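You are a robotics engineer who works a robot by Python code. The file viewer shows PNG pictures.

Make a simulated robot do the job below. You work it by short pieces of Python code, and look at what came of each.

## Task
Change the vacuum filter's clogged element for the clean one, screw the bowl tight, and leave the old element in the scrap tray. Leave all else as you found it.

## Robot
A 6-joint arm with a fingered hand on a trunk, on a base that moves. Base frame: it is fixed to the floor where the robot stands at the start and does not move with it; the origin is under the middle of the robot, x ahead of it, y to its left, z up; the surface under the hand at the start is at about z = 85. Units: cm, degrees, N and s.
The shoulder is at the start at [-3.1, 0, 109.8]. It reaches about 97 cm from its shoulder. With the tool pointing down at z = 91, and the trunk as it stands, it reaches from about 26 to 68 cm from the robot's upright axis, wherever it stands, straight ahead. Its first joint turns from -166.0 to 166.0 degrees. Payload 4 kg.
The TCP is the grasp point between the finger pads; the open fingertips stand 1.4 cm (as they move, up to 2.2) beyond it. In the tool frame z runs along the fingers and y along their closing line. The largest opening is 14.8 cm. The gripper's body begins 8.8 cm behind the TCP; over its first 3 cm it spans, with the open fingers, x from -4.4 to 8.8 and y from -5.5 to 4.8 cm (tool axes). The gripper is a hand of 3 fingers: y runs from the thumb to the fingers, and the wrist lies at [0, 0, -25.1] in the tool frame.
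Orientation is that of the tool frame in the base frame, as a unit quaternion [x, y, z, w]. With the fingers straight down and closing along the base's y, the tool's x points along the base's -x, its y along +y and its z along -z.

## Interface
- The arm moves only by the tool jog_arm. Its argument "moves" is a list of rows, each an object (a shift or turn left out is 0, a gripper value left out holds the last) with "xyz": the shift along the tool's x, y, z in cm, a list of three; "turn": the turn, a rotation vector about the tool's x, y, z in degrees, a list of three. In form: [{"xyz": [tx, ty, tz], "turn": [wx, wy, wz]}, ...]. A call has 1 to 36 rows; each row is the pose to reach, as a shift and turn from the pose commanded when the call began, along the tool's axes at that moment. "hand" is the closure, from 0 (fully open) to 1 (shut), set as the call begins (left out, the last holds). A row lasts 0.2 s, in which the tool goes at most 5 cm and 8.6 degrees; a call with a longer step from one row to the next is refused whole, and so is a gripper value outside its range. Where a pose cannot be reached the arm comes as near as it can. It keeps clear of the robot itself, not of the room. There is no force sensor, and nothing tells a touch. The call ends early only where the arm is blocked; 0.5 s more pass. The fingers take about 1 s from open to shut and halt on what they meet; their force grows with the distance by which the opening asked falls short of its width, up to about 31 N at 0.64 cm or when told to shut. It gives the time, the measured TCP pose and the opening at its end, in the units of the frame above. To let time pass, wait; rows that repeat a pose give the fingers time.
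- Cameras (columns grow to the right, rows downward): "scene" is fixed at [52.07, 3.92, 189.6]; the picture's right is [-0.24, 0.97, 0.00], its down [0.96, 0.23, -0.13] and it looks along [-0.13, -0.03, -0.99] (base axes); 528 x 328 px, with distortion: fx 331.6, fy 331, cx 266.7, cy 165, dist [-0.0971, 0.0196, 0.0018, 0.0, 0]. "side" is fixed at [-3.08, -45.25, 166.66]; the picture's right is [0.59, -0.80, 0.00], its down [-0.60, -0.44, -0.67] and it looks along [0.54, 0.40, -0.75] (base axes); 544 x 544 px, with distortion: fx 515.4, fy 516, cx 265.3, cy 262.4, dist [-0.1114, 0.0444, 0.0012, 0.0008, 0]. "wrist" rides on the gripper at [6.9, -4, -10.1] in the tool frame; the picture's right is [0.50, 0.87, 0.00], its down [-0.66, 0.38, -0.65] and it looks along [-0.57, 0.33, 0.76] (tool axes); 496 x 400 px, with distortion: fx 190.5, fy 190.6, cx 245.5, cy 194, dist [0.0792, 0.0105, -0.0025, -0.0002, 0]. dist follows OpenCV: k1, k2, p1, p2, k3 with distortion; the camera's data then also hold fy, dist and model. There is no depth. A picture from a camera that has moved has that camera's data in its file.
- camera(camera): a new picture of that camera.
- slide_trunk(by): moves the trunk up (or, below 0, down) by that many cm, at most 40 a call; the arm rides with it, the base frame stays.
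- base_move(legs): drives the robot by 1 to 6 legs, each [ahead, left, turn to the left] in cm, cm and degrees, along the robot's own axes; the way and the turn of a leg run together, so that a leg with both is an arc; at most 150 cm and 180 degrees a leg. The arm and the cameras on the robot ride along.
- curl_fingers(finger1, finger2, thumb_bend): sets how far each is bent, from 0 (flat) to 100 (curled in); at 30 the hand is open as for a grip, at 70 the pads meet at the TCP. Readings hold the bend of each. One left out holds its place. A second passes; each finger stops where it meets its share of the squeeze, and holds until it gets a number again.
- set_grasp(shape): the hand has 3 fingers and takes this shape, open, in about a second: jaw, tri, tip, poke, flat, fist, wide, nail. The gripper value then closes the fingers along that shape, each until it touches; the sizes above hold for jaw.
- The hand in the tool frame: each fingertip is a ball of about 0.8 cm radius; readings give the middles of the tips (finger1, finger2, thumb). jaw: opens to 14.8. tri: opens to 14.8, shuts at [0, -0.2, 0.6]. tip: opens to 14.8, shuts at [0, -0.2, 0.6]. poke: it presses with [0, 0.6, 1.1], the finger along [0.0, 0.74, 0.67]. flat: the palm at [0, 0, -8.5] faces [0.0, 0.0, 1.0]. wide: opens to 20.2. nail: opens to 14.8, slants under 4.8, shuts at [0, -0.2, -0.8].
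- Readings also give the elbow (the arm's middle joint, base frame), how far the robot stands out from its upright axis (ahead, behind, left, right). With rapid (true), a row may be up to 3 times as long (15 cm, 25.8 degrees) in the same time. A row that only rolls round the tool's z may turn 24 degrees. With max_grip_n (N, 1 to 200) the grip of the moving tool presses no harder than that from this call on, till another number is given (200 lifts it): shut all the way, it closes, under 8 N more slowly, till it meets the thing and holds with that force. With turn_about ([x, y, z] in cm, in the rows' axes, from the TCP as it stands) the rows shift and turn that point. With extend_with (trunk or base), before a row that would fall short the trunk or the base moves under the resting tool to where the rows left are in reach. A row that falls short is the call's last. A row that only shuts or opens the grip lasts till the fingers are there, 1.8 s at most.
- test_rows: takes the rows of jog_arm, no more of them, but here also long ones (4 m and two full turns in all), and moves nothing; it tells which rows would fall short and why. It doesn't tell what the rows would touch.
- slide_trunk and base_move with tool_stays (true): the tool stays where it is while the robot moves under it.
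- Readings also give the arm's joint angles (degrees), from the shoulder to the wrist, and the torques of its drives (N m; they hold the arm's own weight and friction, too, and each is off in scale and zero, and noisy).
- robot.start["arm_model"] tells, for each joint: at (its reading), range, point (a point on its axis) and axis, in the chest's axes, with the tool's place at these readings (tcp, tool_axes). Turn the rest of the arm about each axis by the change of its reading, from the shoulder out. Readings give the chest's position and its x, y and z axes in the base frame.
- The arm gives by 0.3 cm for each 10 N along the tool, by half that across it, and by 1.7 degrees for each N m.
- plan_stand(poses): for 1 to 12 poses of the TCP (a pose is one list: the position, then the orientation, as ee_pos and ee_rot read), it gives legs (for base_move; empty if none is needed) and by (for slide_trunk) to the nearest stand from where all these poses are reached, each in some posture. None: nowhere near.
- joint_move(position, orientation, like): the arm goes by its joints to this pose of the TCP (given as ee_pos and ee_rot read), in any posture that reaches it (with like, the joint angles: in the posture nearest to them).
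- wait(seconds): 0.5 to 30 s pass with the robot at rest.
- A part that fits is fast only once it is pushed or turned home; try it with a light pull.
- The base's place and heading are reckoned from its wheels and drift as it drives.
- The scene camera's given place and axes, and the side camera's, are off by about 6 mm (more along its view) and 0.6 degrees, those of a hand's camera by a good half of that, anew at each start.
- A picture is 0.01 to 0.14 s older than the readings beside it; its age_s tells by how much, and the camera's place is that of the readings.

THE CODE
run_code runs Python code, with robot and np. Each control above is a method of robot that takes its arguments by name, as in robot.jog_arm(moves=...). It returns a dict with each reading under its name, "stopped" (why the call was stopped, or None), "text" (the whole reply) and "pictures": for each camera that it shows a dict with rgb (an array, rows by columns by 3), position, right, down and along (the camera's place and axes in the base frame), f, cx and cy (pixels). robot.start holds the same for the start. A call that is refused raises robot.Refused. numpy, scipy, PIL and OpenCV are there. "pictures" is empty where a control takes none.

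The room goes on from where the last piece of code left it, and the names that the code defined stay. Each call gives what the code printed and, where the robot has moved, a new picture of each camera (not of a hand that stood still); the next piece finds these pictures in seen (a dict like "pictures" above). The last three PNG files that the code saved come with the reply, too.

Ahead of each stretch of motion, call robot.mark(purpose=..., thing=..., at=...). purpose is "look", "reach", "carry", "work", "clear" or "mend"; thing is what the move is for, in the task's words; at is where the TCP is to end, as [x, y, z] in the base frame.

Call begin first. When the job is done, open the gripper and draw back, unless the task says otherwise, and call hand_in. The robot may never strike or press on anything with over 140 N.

Request:
begin()

```text
The code runs in /workdir/runs/start0.
clock: 0.0
ee_pos: [40.24, -29.62, 112.76]
ee_rot: [0.0, 1.0, 0.0, 0.0]
grip_width: 14.79
shape: jaw
bend: [30.0, 30.0, 30.0]
fingertips: [[7.13, 4.03, 0.54], [-7.12, 4.02, 0.6], [-0.06, -8.21, 0.57]]
joint angles: [37.6, 15.6, 0.0, 81.8, 5.6, 75.6, -128.7]
joint torques: [1.01, -15.19, -0.78, -8.11, 0.3, 0.05, 0.33]
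elbow: [12.95, -8.37, 142.81]
trunk travel left (down, up): [-25.0, 6.7]
robot x, y, heading: [-0.0, -0.12, 0.2]
stands out: [48.5, 29.3, 35.1, 38.7]
chest position: [-6.06, 0.03, 110.33]
chest axes: [[0.988, 0.0, -0.1541], [0.0, 1.0, 0.0], [0.1541, 0.0, 0.988]]
at 0 s; pictures: scene, wrist, side
```

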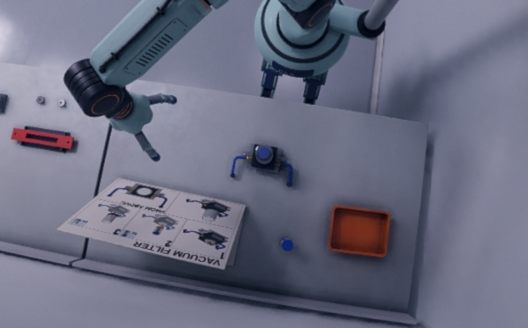

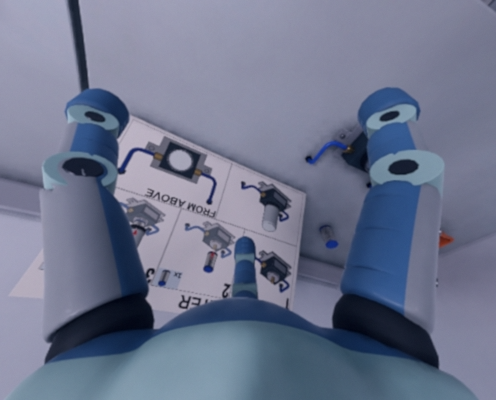

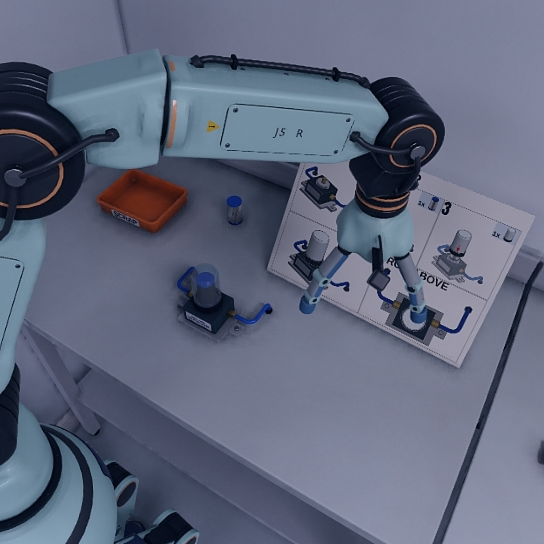

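```python
from PIL import Image
import cv2
print(robot.start.keys())
for k,v in robot.start['pictures'].items():
    print(k,{a:b for a,b in v.items() if a!='rgb'})
print(robot.start['arm_model'])
print(robot.start['text'])
P=robot.start['pictures']
def crop(rgb,x0,y0,x1,y1,s,name,interp=cv2.INTER_CUBIC):
    im=cv2.resize(rgb[y0:y1,x0:x1],None,fx=s,fy=s,interpolation=interp)
    Image.fromarray(im).save(name)
crop(P['side']['rgb'],260,150,544,380,4,'a.png')
crop(P['side']['rgb'],80,150,290,350,5,'b.png')
crop(P['scene']['rgb'],40,120,410,280,3,'c.png')
```

```text
dict_keys(['stopped', 'text', 'clock', 'ee_pos', 'ee_rot', 'grip_width', 'shape', 'bend', 'fingertips', 'joint angles', 'joint torques', 'elbow', 'trunk travel left (down, up)', 'robot x, y, heading', 'stands out', 'chest position', 'chest axes', 'pictures', 'arm_model'])
scene {'position': array([ 52.07,   3.92, 189.6 ]), 'right': array([-0.2366,  0.9716,  0.    ]), 'down': array([ 0.9635,  0.2346, -0.1292]), 'along': array([-0.1255, -0.0306, -0.9916]), 'f': 331.6, 'cx': 266.7, 'cy': 165.0, 'fy': 331.0, 'dist': array([-0.0971,  0.0196,  0.0018,  0.    ,  0.    ]), 'model': 'radial', 'age_s': 0.123}
wrist {'position': array([ 33.29, -33.43, 122.86]), 'right': array([-5.004e-01,  8.658e-01,  6.000e-04]), 'down': array([0.6559, 0.3787, 0.6529]), 'along': array([ 0.5651,  0.3272, -0.7574]), 'f': 190.5, 'cx': 245.5, 'cy': 194.0, 'fy': 190.6, 'dist': array([ 0.0792,  0.0105, -0.0025, -0.0002,  0.    ]), 'model': 'radial', 'age_s': 0.033}
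side {'position': array([ -3.08, -45.25, 166.66]), 'right': array([ 0.5942, -0.8043,  0.    ]), 'down': array([-0.5998, -0.4431, -0.6663]), 'along': array([ 0.5359,  0.3959, -0.7457]), 'f': 515.4, 'cx': 265.3, 'cy': 262.4, 'fy': 516.0, 'dist': array([-0.1114,  0.0444,  0.0012,  0.0008,  0.    ]), 'model': 'radial', 'age_s': 0.102}
{'at': [37.6, 15.62, 0.0, 81.8, 5.57, 75.6, -128.67], 'range': [[-164.0, 164.0], [-84.0, 118.0], [0.0, 0.0], [2.0, 147.0], [-164.0, 164.0], [-115.0, 115.0], [-172.0, 172.0]], 'point': [[3.0, 0.0, -16.75], [3.0, 0.0, 0.0], [5.4, -1.85, 10.82], [13.89, -8.38, 35.03], [22.96, -15.38, 37.38], [41.43, -29.6, 34.35], [42.51, -29.6, 27.43]], 'axis': [[0.0, 0.0, -1.0], [0.6102, 0.7923, 0.0], [0.0, 0.0, 0.0], [0.6102, 0.7923, 0.0], [0.7856, -0.6051, -0.129], [0.6172, 0.7809, 0.0963], [0.1542, -0.0001, -0.988]], 'slides': [False, False, False, False, False, False, False], 'tcp': [45.29, -29.6, 9.58], 'tool_axes': [[-0.988, -0.0001, -0.1542], [-0.0001, 1.0, -0.0001], [0.1542, -0.0001, -0.988]]}
clock: 0.0
ee_pos: [40.24, -29.62, 112.76]
ee_rot: [0.0, 1.0, 0.0, 0.0]
grip_width: 14.79
shape: jaw
bend: [30.0, 30.0, 30.0]
fingertips: [[7.13, 4.03, 0.54], [-7.12, 4.02, 0.6], [-0.06, -8.21, 0.57]]
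joint angles: [37.6, 15.6, 0.0, 81.8, 5.6, 75.6, -128.7]
joint torques: [1.01, -15.19, -0.78, -8.11, 0.3, 0.05, 0.33]
elbow: [12.95, -8.37, 142.81]
trunk travel left (down, up): [-25.0, 6.7]
robot x, y, heading: [-0.0, -0.12, 0.2]
stands out: [48.5, 29.3, 35.1, 38.7]
chest position: [-6.06, 0.03, 110.33]
chest axes: [[0.988, 0.0, -0.1541], [0.0, 1.0, 0.0], [0.1541, 0.0, 0.988]]
at 0 s; pictures: a.png, b.png, c.png
```

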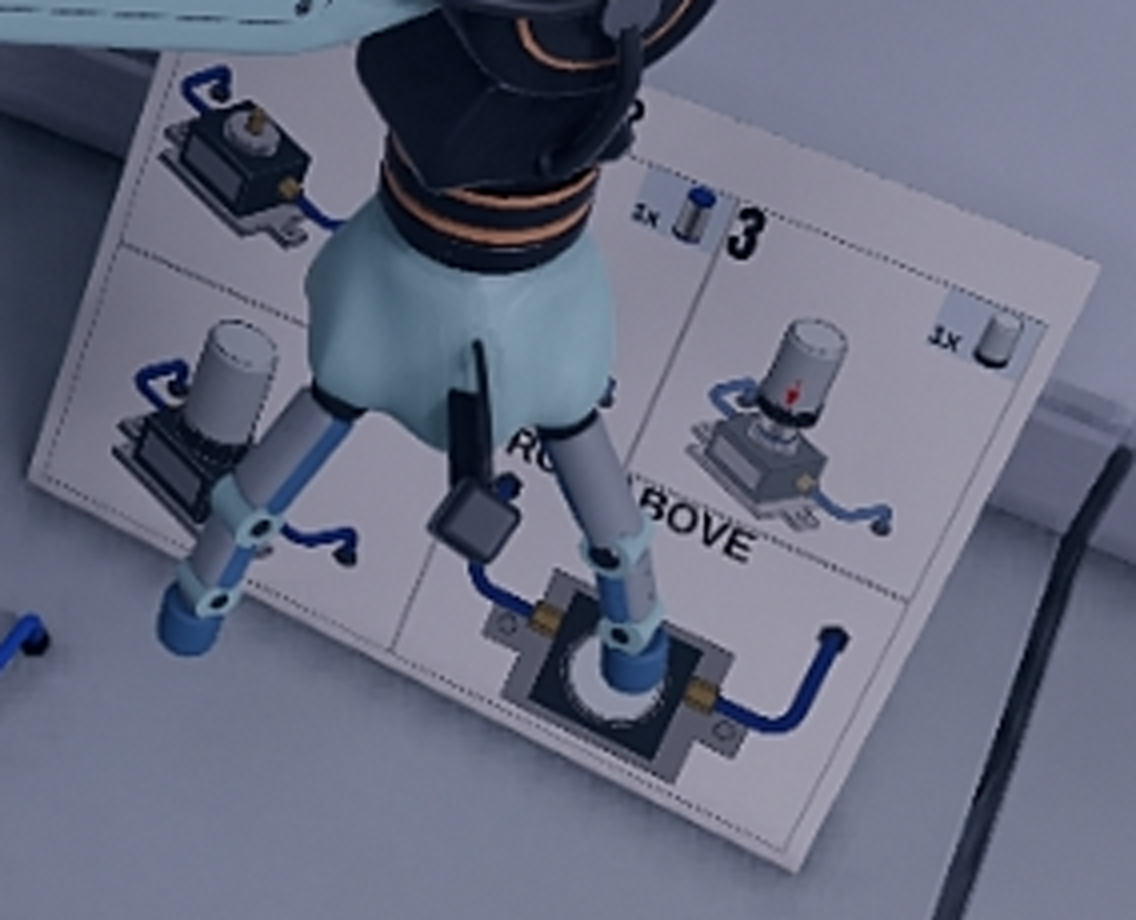

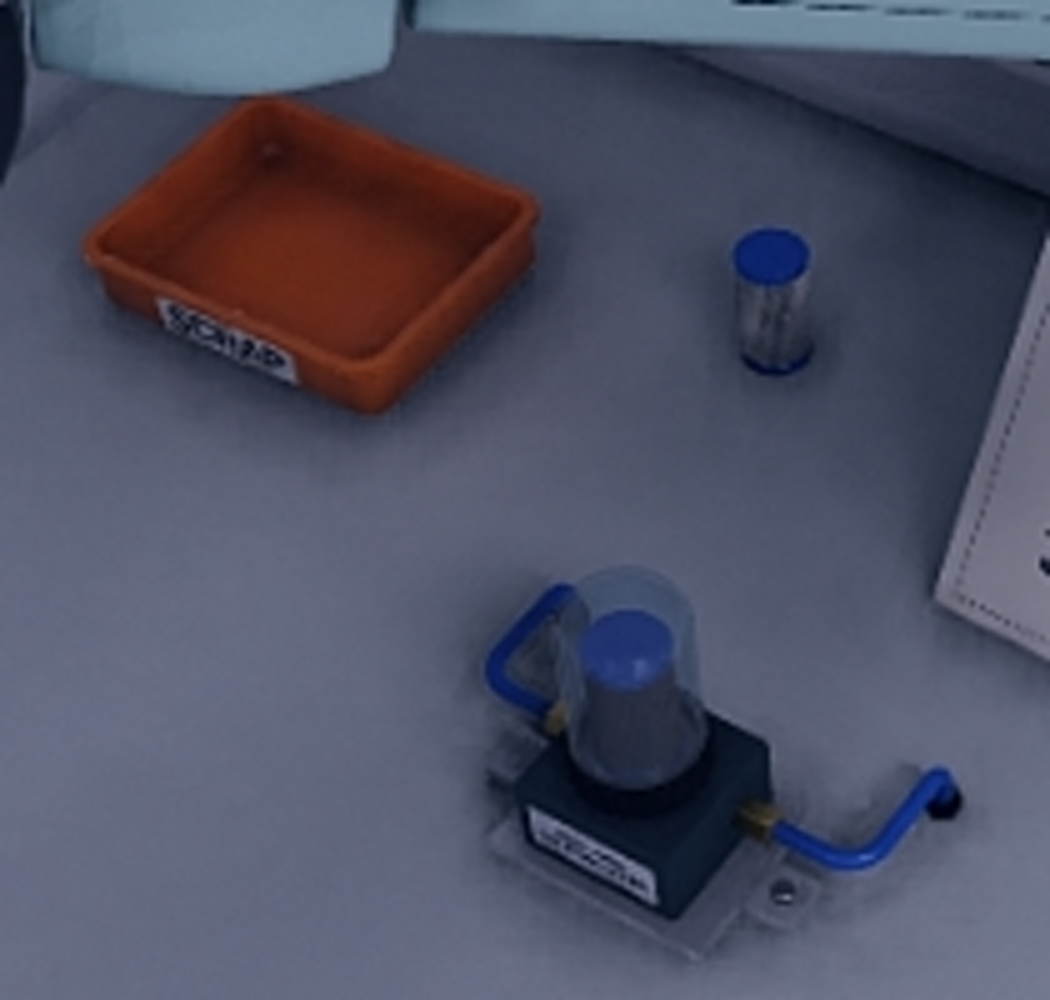

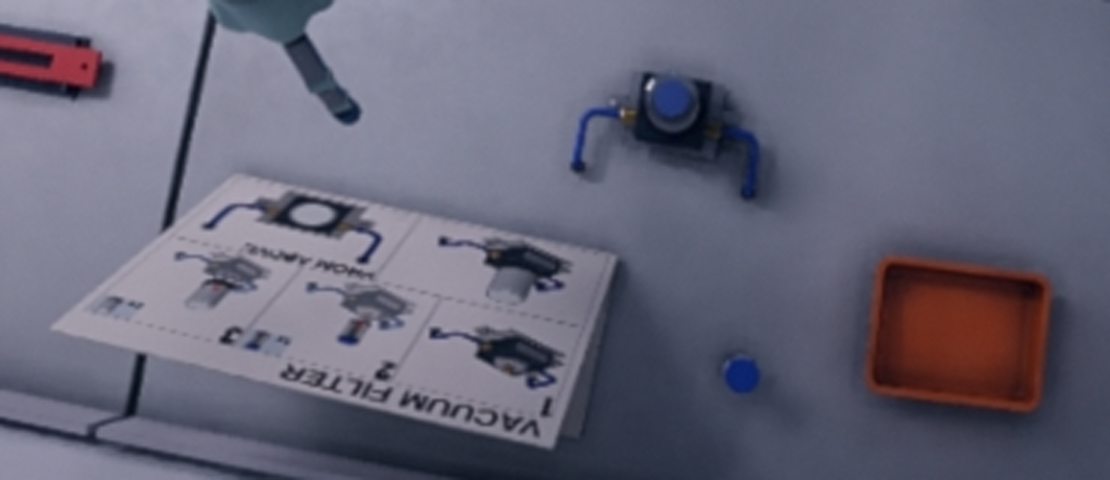

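```python
from scipy.spatial.transform import Rotation as Rot
from scipy.optimize import least_squares
def K(c): return np.array([[c['f'],0,c['cx']],[0,c.get('fy',c['f']),c['cy']],[0,0,1.]])
def Rm(c): return np.array([c['right'],c['down'],c['along']])
def proj(c,p):
    p=np.atleast_2d(np.array(p,float))
    q=(p-c['position'])@Rm(c).T
    uv,_=cv2.projectPoints(q,np.zeros(3),np.zeros(3),K(c),np.array(c['dist'],float))
    return uv.reshape(-1,2)
def ray(c,u,v):
    x=cv2.undistortPointsIter(np.array([[[u,v]]],float),K(c),np.array(c['dist'],float),None,None,(3,100,1e-9)).ravel()
    d=np.array([x[0],x[1],1.])@Rm(c); return d/np.linalg.norm(d)
def onz(c,u,v,z):
    d=ray(c,u,v); return c['position']+d*(z-c['position'][2])/d[2]
def tri(obs):
    A=np.zeros((3,3));b=np.zeros(3)
    for c,u,v in obs:
        d=ray(c,u,v);M=np.eye(3)-np.outer(d,d);A+=M;b+=M@c['position']
    p=np.linalg.solve(A,b)
    return p,[np.round(proj(c,p)[0]-[u,v],1) for c,u,v in obs]
def avg(cam,n=6):
    L=[robot.camera(camera=cam)['pictures'][cam] for i in range(n)]
    c=dict(L[-1]); c['rgb']=np.mean([l['rgb'].astype(float) for l in L],0).round().astype(np.uint8)
    return c
def zoom(c,x0,y0,x1,y1,s,name,gam=1.0,pts=None,grid=10,gain=1.0):
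    rgb=c['rgb'] if isinstance(c,dict) else c
    im=cv2.resize(rgb[y0:y1,x0:x1],None,fx=s,fy=s,interpolation=cv2.INTER_CUBIC)
    im=(255*np.clip(gain*im/255.,0,1)**gam).astype(np.uint8).copy()
    T=lambda u,v:(int(round((u-x0+.5)*s-.5)),int(round((v-y0+.5)*s-.5)))
    if grid:
        for u in range((x0//grid+1)*grid,x1,grid):
            X=T(u,0)[0]; cv2.line(im,(X,0),(X,8),(255,255,0),1); cv2.putText(im,str(u),(X-12,20),0,.4,(255,255,0),1)
        for v in range((y0//grid+1)*grid,y1,grid):
            Y=T(0,v)[1]; cv2.line(im,(0,Y),(8,Y),(255,255,0),1); cv2.putText(im,str(v),(10,Y+4),0,.4,(255,255,0),1)
    if pts is not None:
        for u,v in pts: cv2.circle(im,T(u,v),1,(0,255,0),-1)
    Image.fromarray(im).save(name)
S0=avg('scene');D0=avg('side');W0=avg('wrist')
zoom(D0,165,250,285,350,10,'a.png',.7)
zoom(S0,220,130,310,200,12,'b.png',.7)
zoom(W0,100,100,400,330,4,'c.png',.8,grid=20)
```

```text
at 0 s; pictures: a.png, b.png, c.png
```

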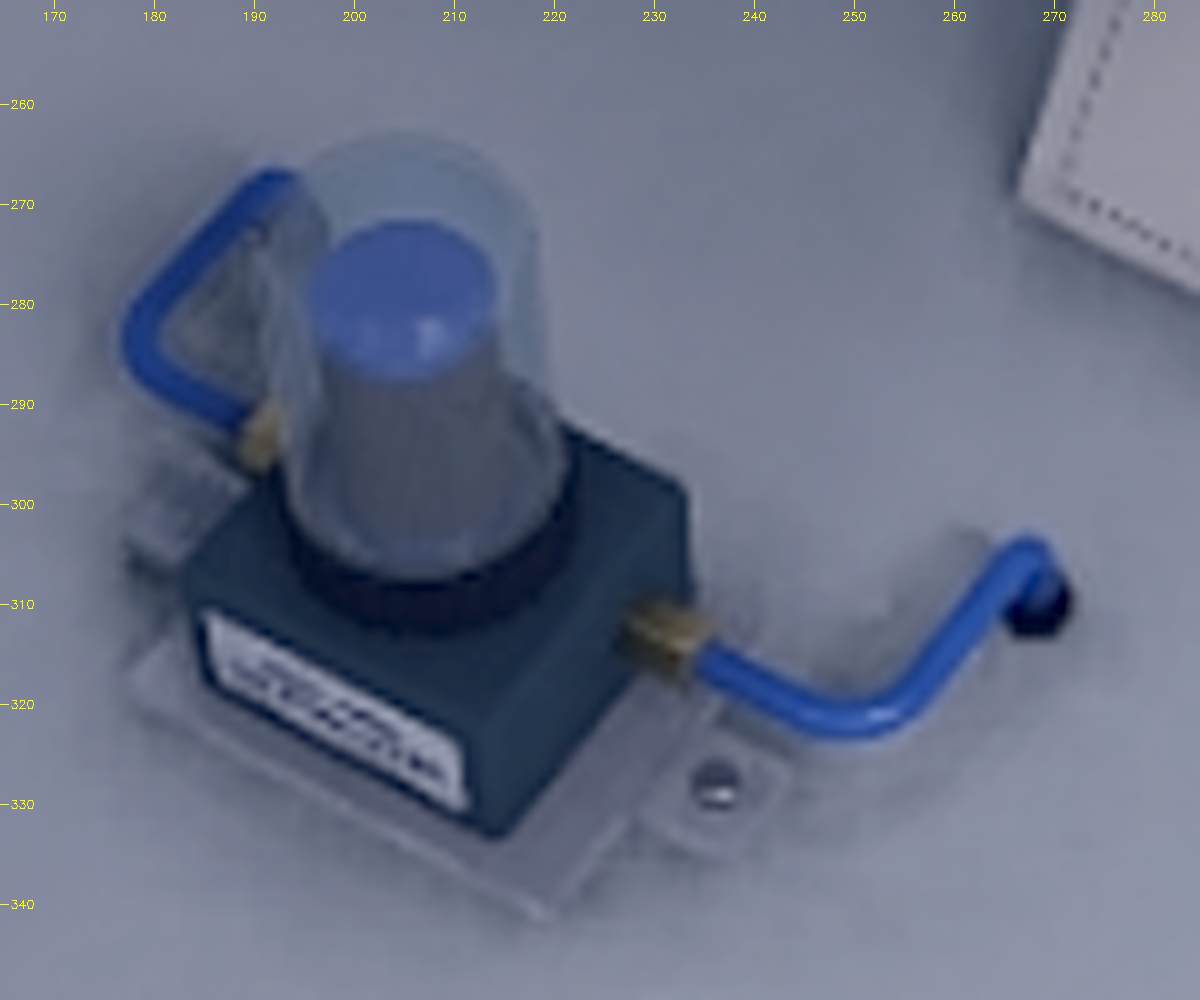

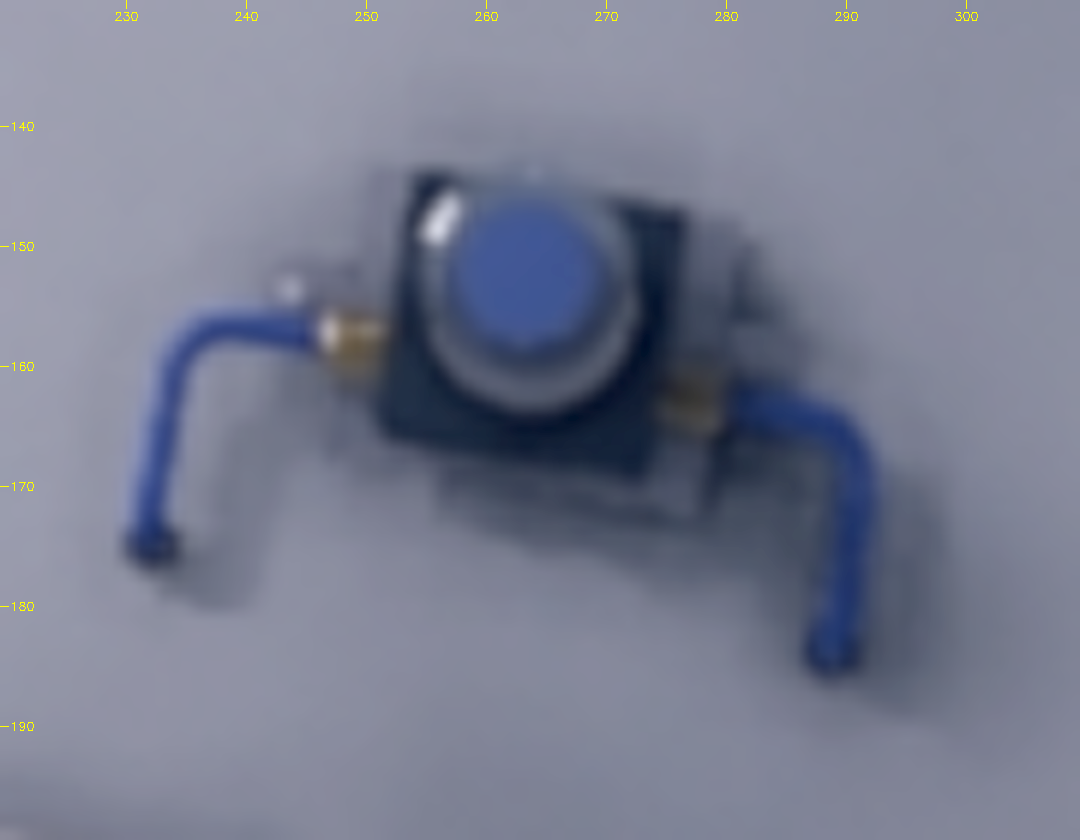

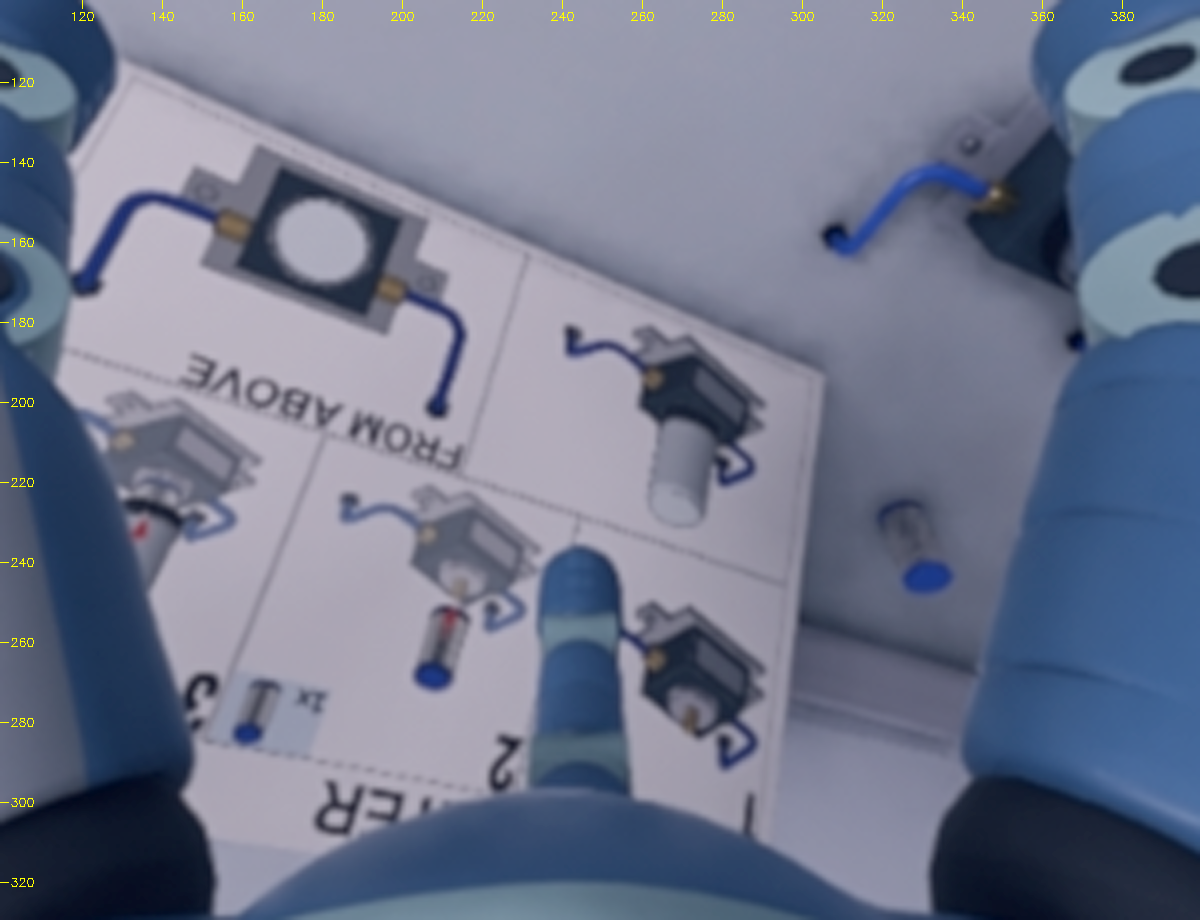

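```python
zoom(D0,215,185,255,235,18,'a.png',.7,grid=5)
zoom(S0,270,230,305,262,24,'b.png',.7,grid=5)
zoom(W0,300,120,380,260,7,'c.png',.7,grid=10)
print('old top',tri([(D0,204.8,279.5),(S0,263.2,152.2)]))
print('pipe foot R',tri([(D0,268.3,310),(S0,232.2,175),(W0,308.5,158.7)]))
print('pipe foot R',tri([(D0,268.3,310),(S0,232.2,175)]))
print('screw',tri([(D0,236.2,328.2),(S0,243.8,153.8),(W0,342,135.5)]))
print('new top',tri([(D0,234.2,201),(S0,287,244.3),(W0,331,243.8)]))
print('new top',tri([(D0,234.2,201),(S0,287,244.3)]))
print('corner',tri([(D0,213.3,321.3),(S0,254,143.7)]))
print('corner',tri([(D0,233.3,298.5),(S0,251,165.7)]))
print('corner',tri([(D0,183,306.5),(S0,276.8,147)]))
```

```text
old top (array([37.34791505, -1.24613309, 96.42151314]), [array([-3.4,  0.1]), array([-1.9,  1. ])])
pipe foot R (array([45.21793319, -9.74114811, 85.19619928]), [array([-2.3,  1.4]), array([-2.3,  1.6]), array([2.1, 0.3])])
pipe foot R (array([45.01018741, -9.61457311, 85.7049645 ]), [array([-3.4,  0.3]), array([-1.9,  0.9])])
screw (array([37.88317915, -7.7189286 , 85.5922007 ]), [array([-1.8,  2.1]), array([-2.1,  1.9]), array([3.2, 0.4])])
new top (array([61.67556639, 11.73187659, 90.31001995]), [array([-2. ,  1.8]), array([-2.2,  1.9]), array([1.7, 0.8])])
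new top (array([61.34138217, 11.68000197, 91.07196764]), [array([-2.9,  0.1]), array([-2.,  1.])])
corner (array([34.44871702, -4.97214678, 90.04821113]), [array([-3.7,  0.1]), array([-1.9,  1. ])])
corner (array([41.13357811, -4.25515926, 89.28724983]), [array([-3.3,  0.2]), array([-1.9,  1. ])])
corner (array([33.78626865,  1.99784499, 89.69877764]), [array([-3.9,  0.1]), array([-2.1,  1.2])])
at 0 s; pictures: a.png, b.png, c.png
```

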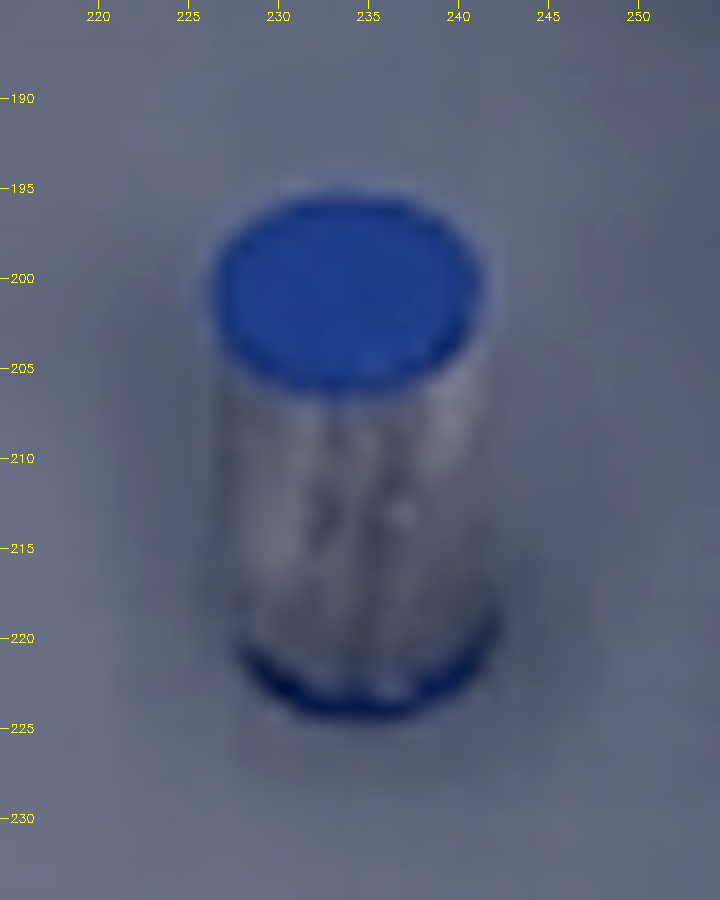

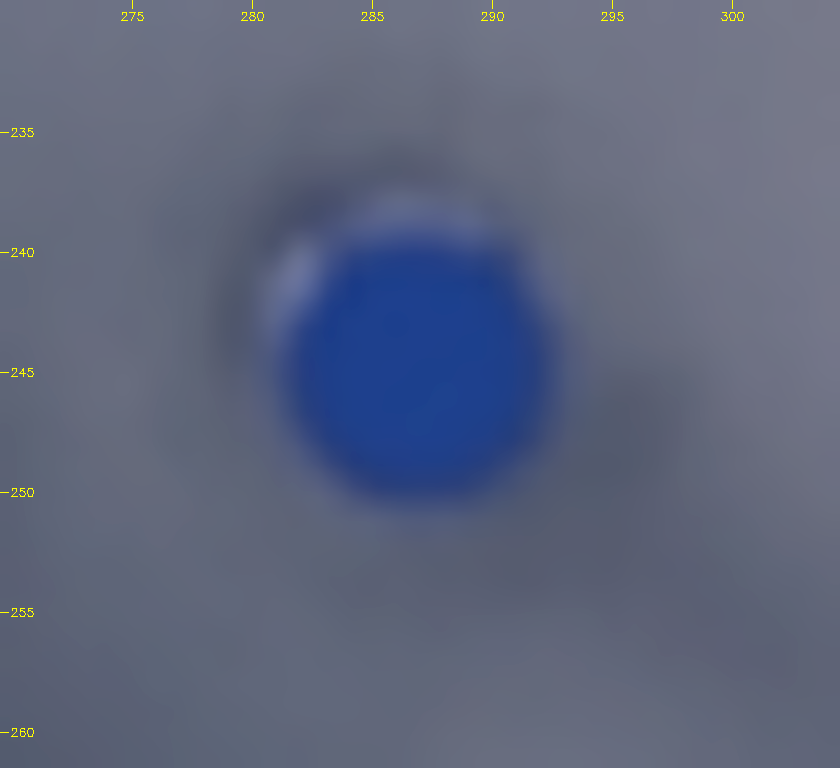

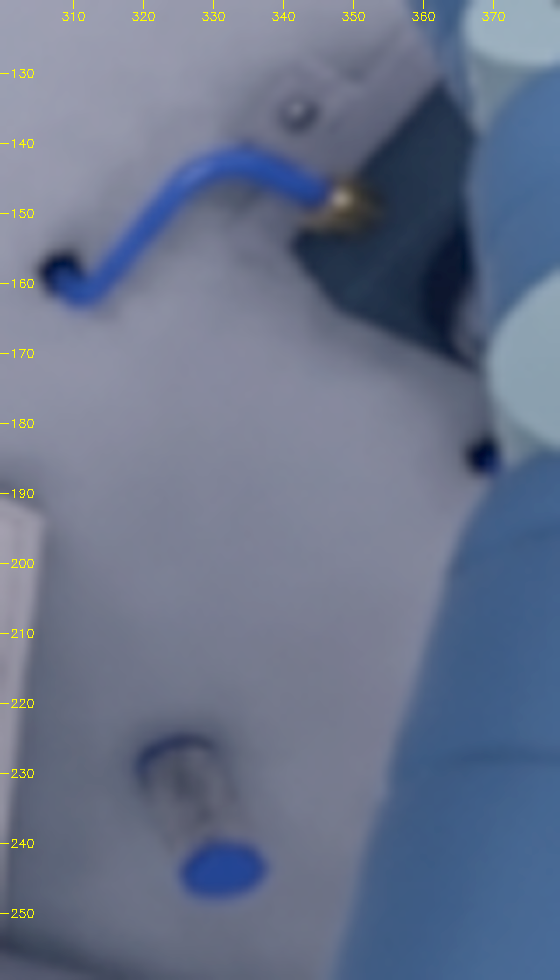

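```python
st=robot.start
def tips_w(r):
    R=Rot.from_quat(r['ee_rot']); return np.array(r['ee_pos'])+R.apply(np.array(r['fingertips']))
T=tips_w(st); print(T)
print(proj(D0,T),proj(S0,T),proj(W0,T))
zoom(D0,285,270,445,340,7,'a.png',.7,pts=proj(D0,T))
zoom(S0,120,80,190,175,10,'b.png',.7,pts=proj(S0,T))
zoom(W0,40,60,460,300,3,'c.png',.7,pts=proj(W0,T),grid=20)
```

```text
[[ 33.11 -25.59 112.22]
 [ 47.36 -25.6  112.16]
 [ 40.3  -37.83 112.19]]
[[308.53401858 306.93214301]
 [361.72186529 244.38540605]
 [416.66129874 315.89242101]] [[167.74163843 103.02326377]
 [151.31131837 158.98140001]
 [112.79463635 119.87254455]] [[376.22491431 115.74974284]
 [242.74300512 247.53899452]
 [106.5934383  117.14869584]]
at 0 s; pictures: a.png, b.png, c.png
```

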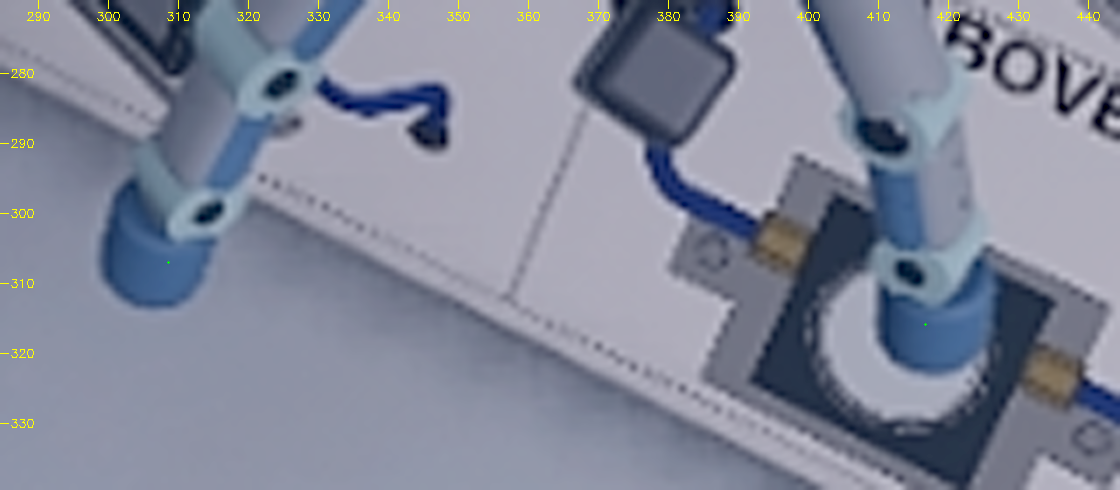

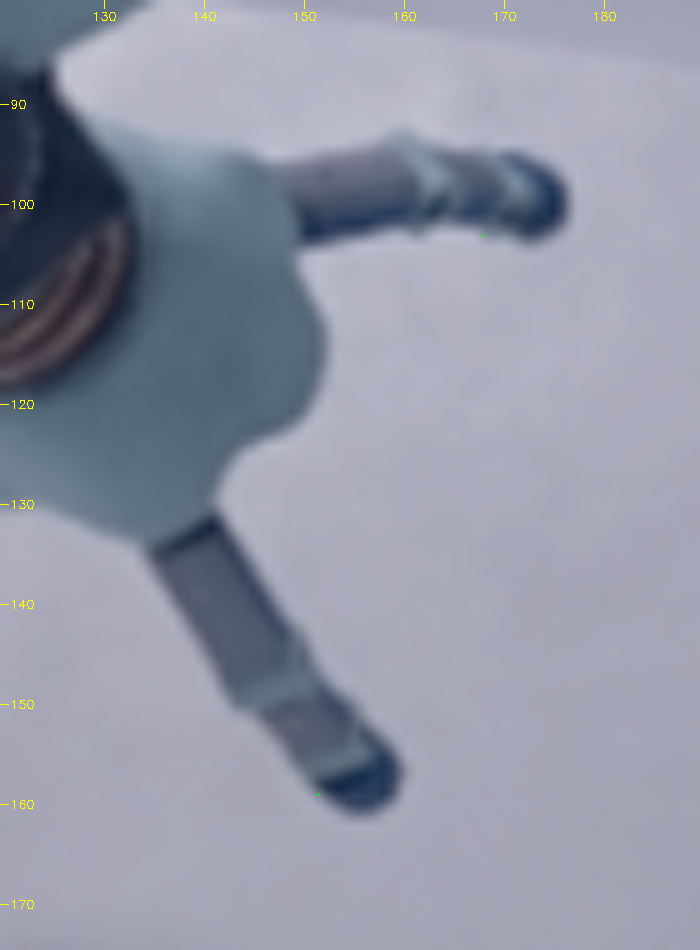

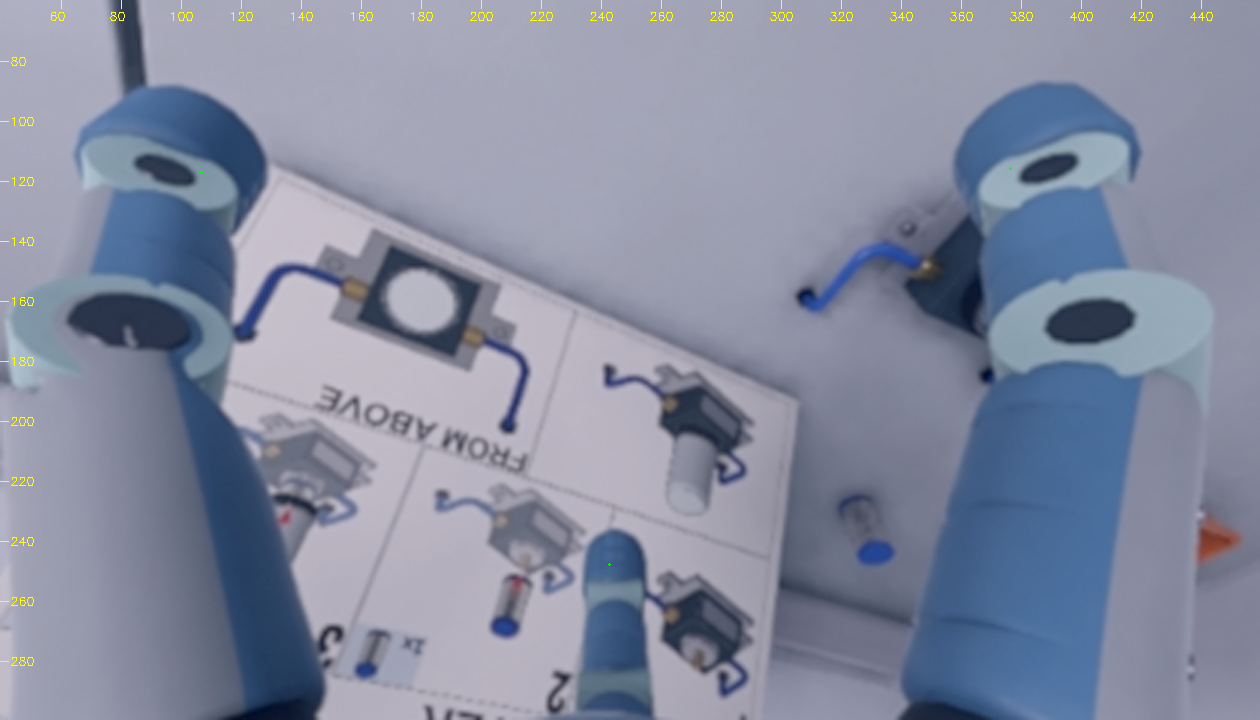

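```python
def sc(u,v,z): return onz(S0,u-4.0,v+2.8,z)
print('old top',tri([(D0,204.8,280.5),(S0,259.2,155)]))
print('new top',tri([(D0,233.8,201.8),(S0,283,247.5)]))
for n,(u,v) in dict(edge1=(180,84),edge2=(428,122),edge3=(300,104)).items(): print(n,sc(u,v,85))
for (u,v) in [(333,205),(391,211),(386,257),(328,251)]: print('tray',sc(u,v,88))
for (u,v) in [(246,205),(119,178)]: print('sheet low',sc(u,v,85))
print('sheet top',tri([(D0,535,216),(S0,61-4,229+2.8)]))
R0=Rot.from_quat([0,1,0,0])
def ori(psi): return Rot.from_euler('z',psi,degrees=True)*R0
def psi_of(q):
    x=Rot.from_quat(q).apply([1,0,0]); return np.degrees(np.arctan2(-x[1],-x[0]))
print(ori(-255).as_quat())
print(robot.plan_stand(poses=[[38.2,-2.2,94,0,1,0,0],[62,11,88,0,1,0,0],[62,11,100,0,1,0,0],[53,31,90,0,1,0,0],[53,31,104,0,1,0,0],[38.2,-2.2,110,0,1,0,0]]))
```

```text
old top (array([37.86340523, -1.67328755, 95.98495905]), [array([ 0.5, -0. ]), array([ 0.2, -0.1])])
new top (array([62.05370955, 11.39102784, 90.53551717]), [array([ 0.6, -0. ]), array([ 0.4, -0.2])])
edge1 [ 20.39570941 -34.87122565  85.        ]
edge2 [13.38651126 48.11659732 85.        ]
edge3 [17.87232004  5.45112016 85.        ]
tray [47.52694435 22.38184248 88.        ]
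tray [45.16052918 40.30464414 88.        ]
tray [59.12452475 41.62561265 88.        ]
tray [61.36037945 23.93731021 88.        ]
sheet low [53.82433271 -3.62343225 85.        ]
sheet low [ 55.37543863 -45.65737998  85.        ]
sheet top (array([ 70.24733495, -44.53722505, 111.20689257]), [array([-3.4,  1. ]), array([-2.4,  0.6])])
[ 0.79335334 -0.60876143  0.          0.        ]
{'stopped': None, 'text': 'legs: [[7.5, 7.5, 0.0]]\nby: 0.0', 'legs': [[7.5, 7.5, 0.0]], 'by': 0.0, 'pictures': {}}
at 0 s; pictures: scene, wrist, side
```

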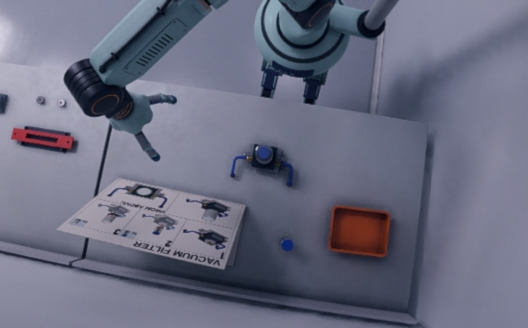

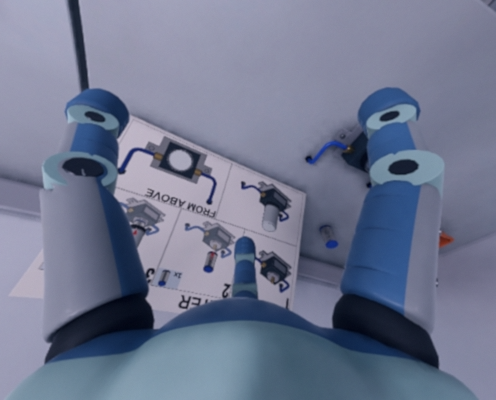

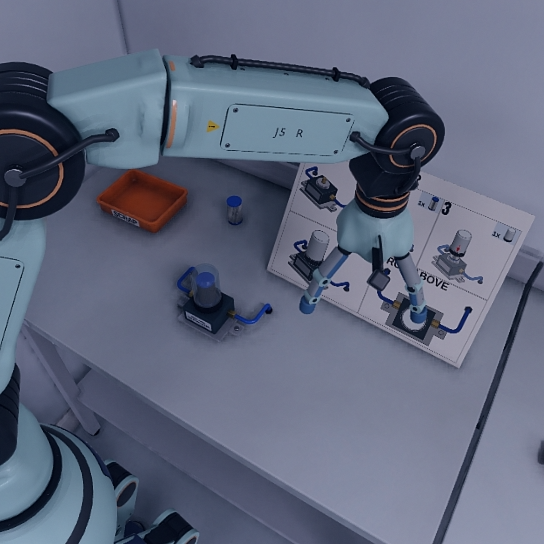

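```python
AM=robot.start['arm_model']
def fk(q,r=None):
    r=r or st
    M=np.eye(4);M[:3,:3]=np.array(AM['tool_axes']).T;M[:3,3]=AM['tcp']
    for i in range(6,-1,-1):
        a=np.array(AM['axis'][i])
        if np.linalg.norm(a)<.5: continue
        a=a/np.linalg.norm(a);p=np.array(AM['point'][i])
        R=Rot.from_rotvec(a*np.radians(q[i]-AM['at'][i])).as_matrix()
        X=np.eye(4);X[:3,:3]=R;X[:3,3]=p-R@p;M=X@M
    C=np.eye(4);C[:3,:3]=np.array(r['chest axes']).T;C[:3,3]=r['chest position']
    return C@M
def ik(p,R,q0,r=None):
    idx=[0,1,3,4,5,6]
    def f(x):
        q=np.zeros(7);q[idx]=x;M=fk(q,r)
        return np.r_[M[:3,3]-p,30*(Rot.from_matrix(M[:3,:3])*R.inv()).as_rotvec()]
    s=least_squares(f,np.array(q0,float)[idx]);q=np.zeros(7);q[idx]=s.x
    return q.round(1),round(float(np.abs(s.fun).max()),2)
print(fk(st['joint angles']).round(2))
for p in [(37.9,-1.8,107),(37.9,-1.8,94),(62,11.4,89),(62,11.4,98),(62,11.4,102),(53,31,91),(53,31,102),(51,29,91),(51,29,100),(36,15,89)]:
    print(p,ik(np.array(p),ori(0),[0,15,0,80,0,75,-90]), robot.plan_stand(poses=[list(p)+[0,1,0,0]])['text'].replace('\n',' '))
print(ik(np.array((37.9,-1.8,107)),ori(-255),[0,15,0,80,0,75,160]))
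```

```text
[[ -1.    -0.     0.    40.17]
 [ -0.     1.     0.   -29.56]
 [ -0.     0.    -1.   112.83]
 [  0.     0.     0.     1.  ]]
(37.9, -1.8, 107) (array([  2.8,  -0.3,   0. , 111.9,   0.5,  59.5, -93.1]), 0.0) legs: [] by: 0.0
(37.9, -1.8, 94) (array([  2.7,  11.3,   0. , 121.2,   0.7,  38.6, -93.2]), 0.0) legs: [] by: 0.0
(62, 11.4, 89) (array([-10.1,  49. ,   0. ,  59.8,  -1.8,  62.5, -79.2]), 0.0) legs: [[7.5, 7.5, 0.0]] by: 0.0
(62, 11.4, 98) (array([-10.3,  43.6,   0. ,  55. ,  -1.7,  72.7, -79.3]), 0.0) legs: [[7.5, 7.5, 0.0]] by: 0.0
(62, 11.4, 102) (array([-10.4,  42.3,   0. ,  50.9,  -1.6,  78.1, -79.3]), 0.0) legs: [[7.5, 7.5, 0.0]] by: 0.0
(53, 31, 91) (array([-29.6,  44.9,   0. ,  66.6,  -5. ,  60.9, -58.3]), 0.0) legs: [[7.5, 0.0, 0.0]] by: 0.0
(53, 31, 102) (array([-30.4,  38.8,   0. ,  59.3,  -4.6,  74.2, -58.6]), 0.0) legs: [[7.5, 7.5, 0.0]] by: 0.0
(51, 29, 91) (array([-28.9,  40.4,   0. ,  75.3,  -5.1,  56.6, -58.6]), 0.0) legs: [[7.5, 0.0, 0.0]] by: 0.0
(51, 29, 100) (array([-29.5,  34.6,   0. ,  70.5,  -4.7,  67.3, -58.9]), 0.0) legs: [[7.5, 0.0, 0.0]] by: 0.0
(36, 15, 89) (array([-21.5,  18.8,   0. , 121.1,  -6.1,  31.9, -63.5]), 0.0) legs: [] by: 0.0
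(array([  2.8,  -0.3,   0. , 112. ,   0.5,  59.5, 162. ]), 0.0)
at 0 s; pictures: scene, wrist, side
```

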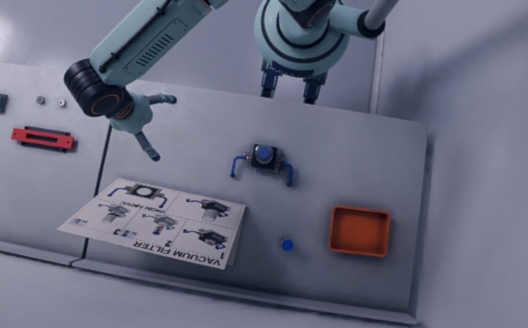

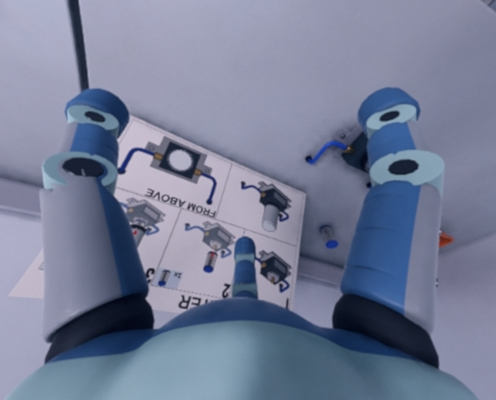

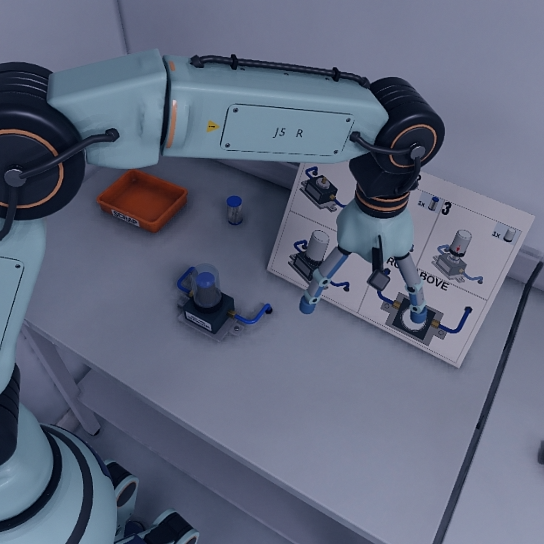

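```python
class C: pass
cmd=C(); cmd.p=np.array(st['ee_pos'],float); cmd.psi=0.0
def row(p,psi):
    R=ori(cmd.psi)
    return {'xyz':[float(a) for a in R.inv().apply(np.array(p,float)-cmd.p)],'turn':[0,0,float(-(psi-cmd.psi))]}
print(robot.test_rows(moves=[row(p,0) for p in [(37.9,-1.8,107),(37.9,-1.8,94),(37.9,-1.8,104),(53,31,100),(53,31,90),(53,31,100),(62,11.4,98),(62,11.4,88),(62,11.4,102)]])['text'])
```

```text
every row is in reach
fingertips at the last pose, as now bent (base frame): [[54.8, 15.5, 101.4], [69.0, 15.5, 101.4], [61.9, 3.2, 101.4]]
at 0 s; pictures: scene, wrist, side
```

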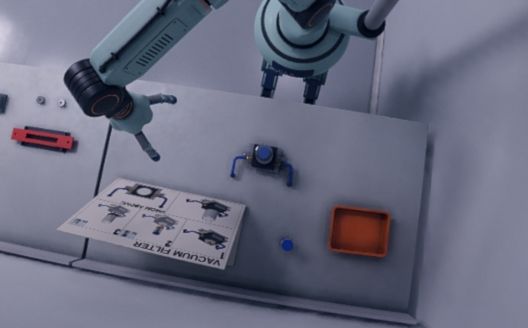

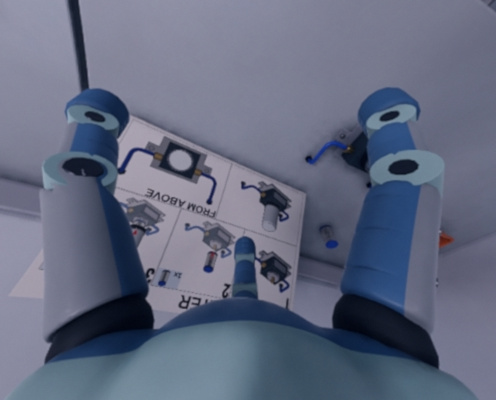

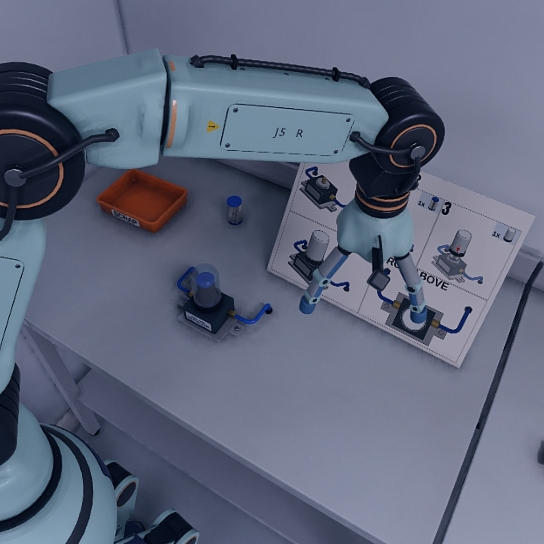

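```python
LOG=[]
def show(r):
    LOG.append(r)
    print('t',r['clock'],'stop',r['stopped'],'pos',r['ee_pos'],'psi',round(psi_of(r['ee_rot']),1),'tilt',np.round(np.degrees(Rot.from_quat(r['ee_rot']).apply([0,0,1])[:2]),2),'w',r['grip_width'])
    print('  q',r['joint angles'],'tau',r['joint torques'],'tips',r['fingertips'],'bend',r['bend'])
    return r
robot.mark(purpose='reach',thing='bowl',at=[37.9,-1.8,94.5])
r=show(robot.joint_move(position=[37.9,-1.8,106],orientation=list(ori(-255).as_quat()),like=[2.8,0,0,112,0.5,59,162]))
cmd.p=np.array([37.9,-1.8,106.]);cmd.psi=-255.
print(r['text'])
W1=avg('wrist');S1=avg('scene');D1=avg('side');r1=r
zoom(W1,150,20,340,200,6,'a.png',.7)
```

```text
t 5.5 stop None pos [37.89, -1.73, 105.9] psi 105.3 tilt [-0.23 -0.11] w 14.79
  q [2.7, 0.4, 0.0, 112.8, 0.4, 58.2, 162.0] tau [0.23, -10.42, -0.6, -7.9, 0.37, -0.06, 0.29] tips [[7.13, 4.03, 0.54], [-7.12, 4.02, 0.6], [-0.06, -8.21, 0.57]] bend [30.0, 30.0, 30.0]
clock: 5.5
ee_pos: [37.89, -1.73, 105.9]
ee_rot: [0.795, -0.607, -0.001, 0.002]
grip_width: 14.79
shape: jaw
bend: [30.0, 30.0, 30.0]
fingertips: [[7.13, 4.03, 0.54], [-7.12, 4.02, 0.6], [-0.06, -8.21, 0.57]]
joint angles: [2.7, 0.4, 0.0, 112.8, 0.4, 58.2, 162.0]
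joint torques: [0.23, -10.42, -0.6, -7.9, 0.37, -0.06, 0.29]
elbow: [6.87, -0.26, 146.25]
trunk travel left (down, up): [-25.0, 6.7]
robot x, y, heading: [-0.0, -0.12, 0.2]
stands out: [46.9, 29.3, 35.1, 26.0]
chest position: [-6.07, 0.03, 110.32]
chest axes: [[0.9881, 0.0, -0.1541], [0.0, 1.0, 0.0], [0.1541, 0.0, 0.9881]]
at 6 s; pictures: scene, wrist, side, a.png
```

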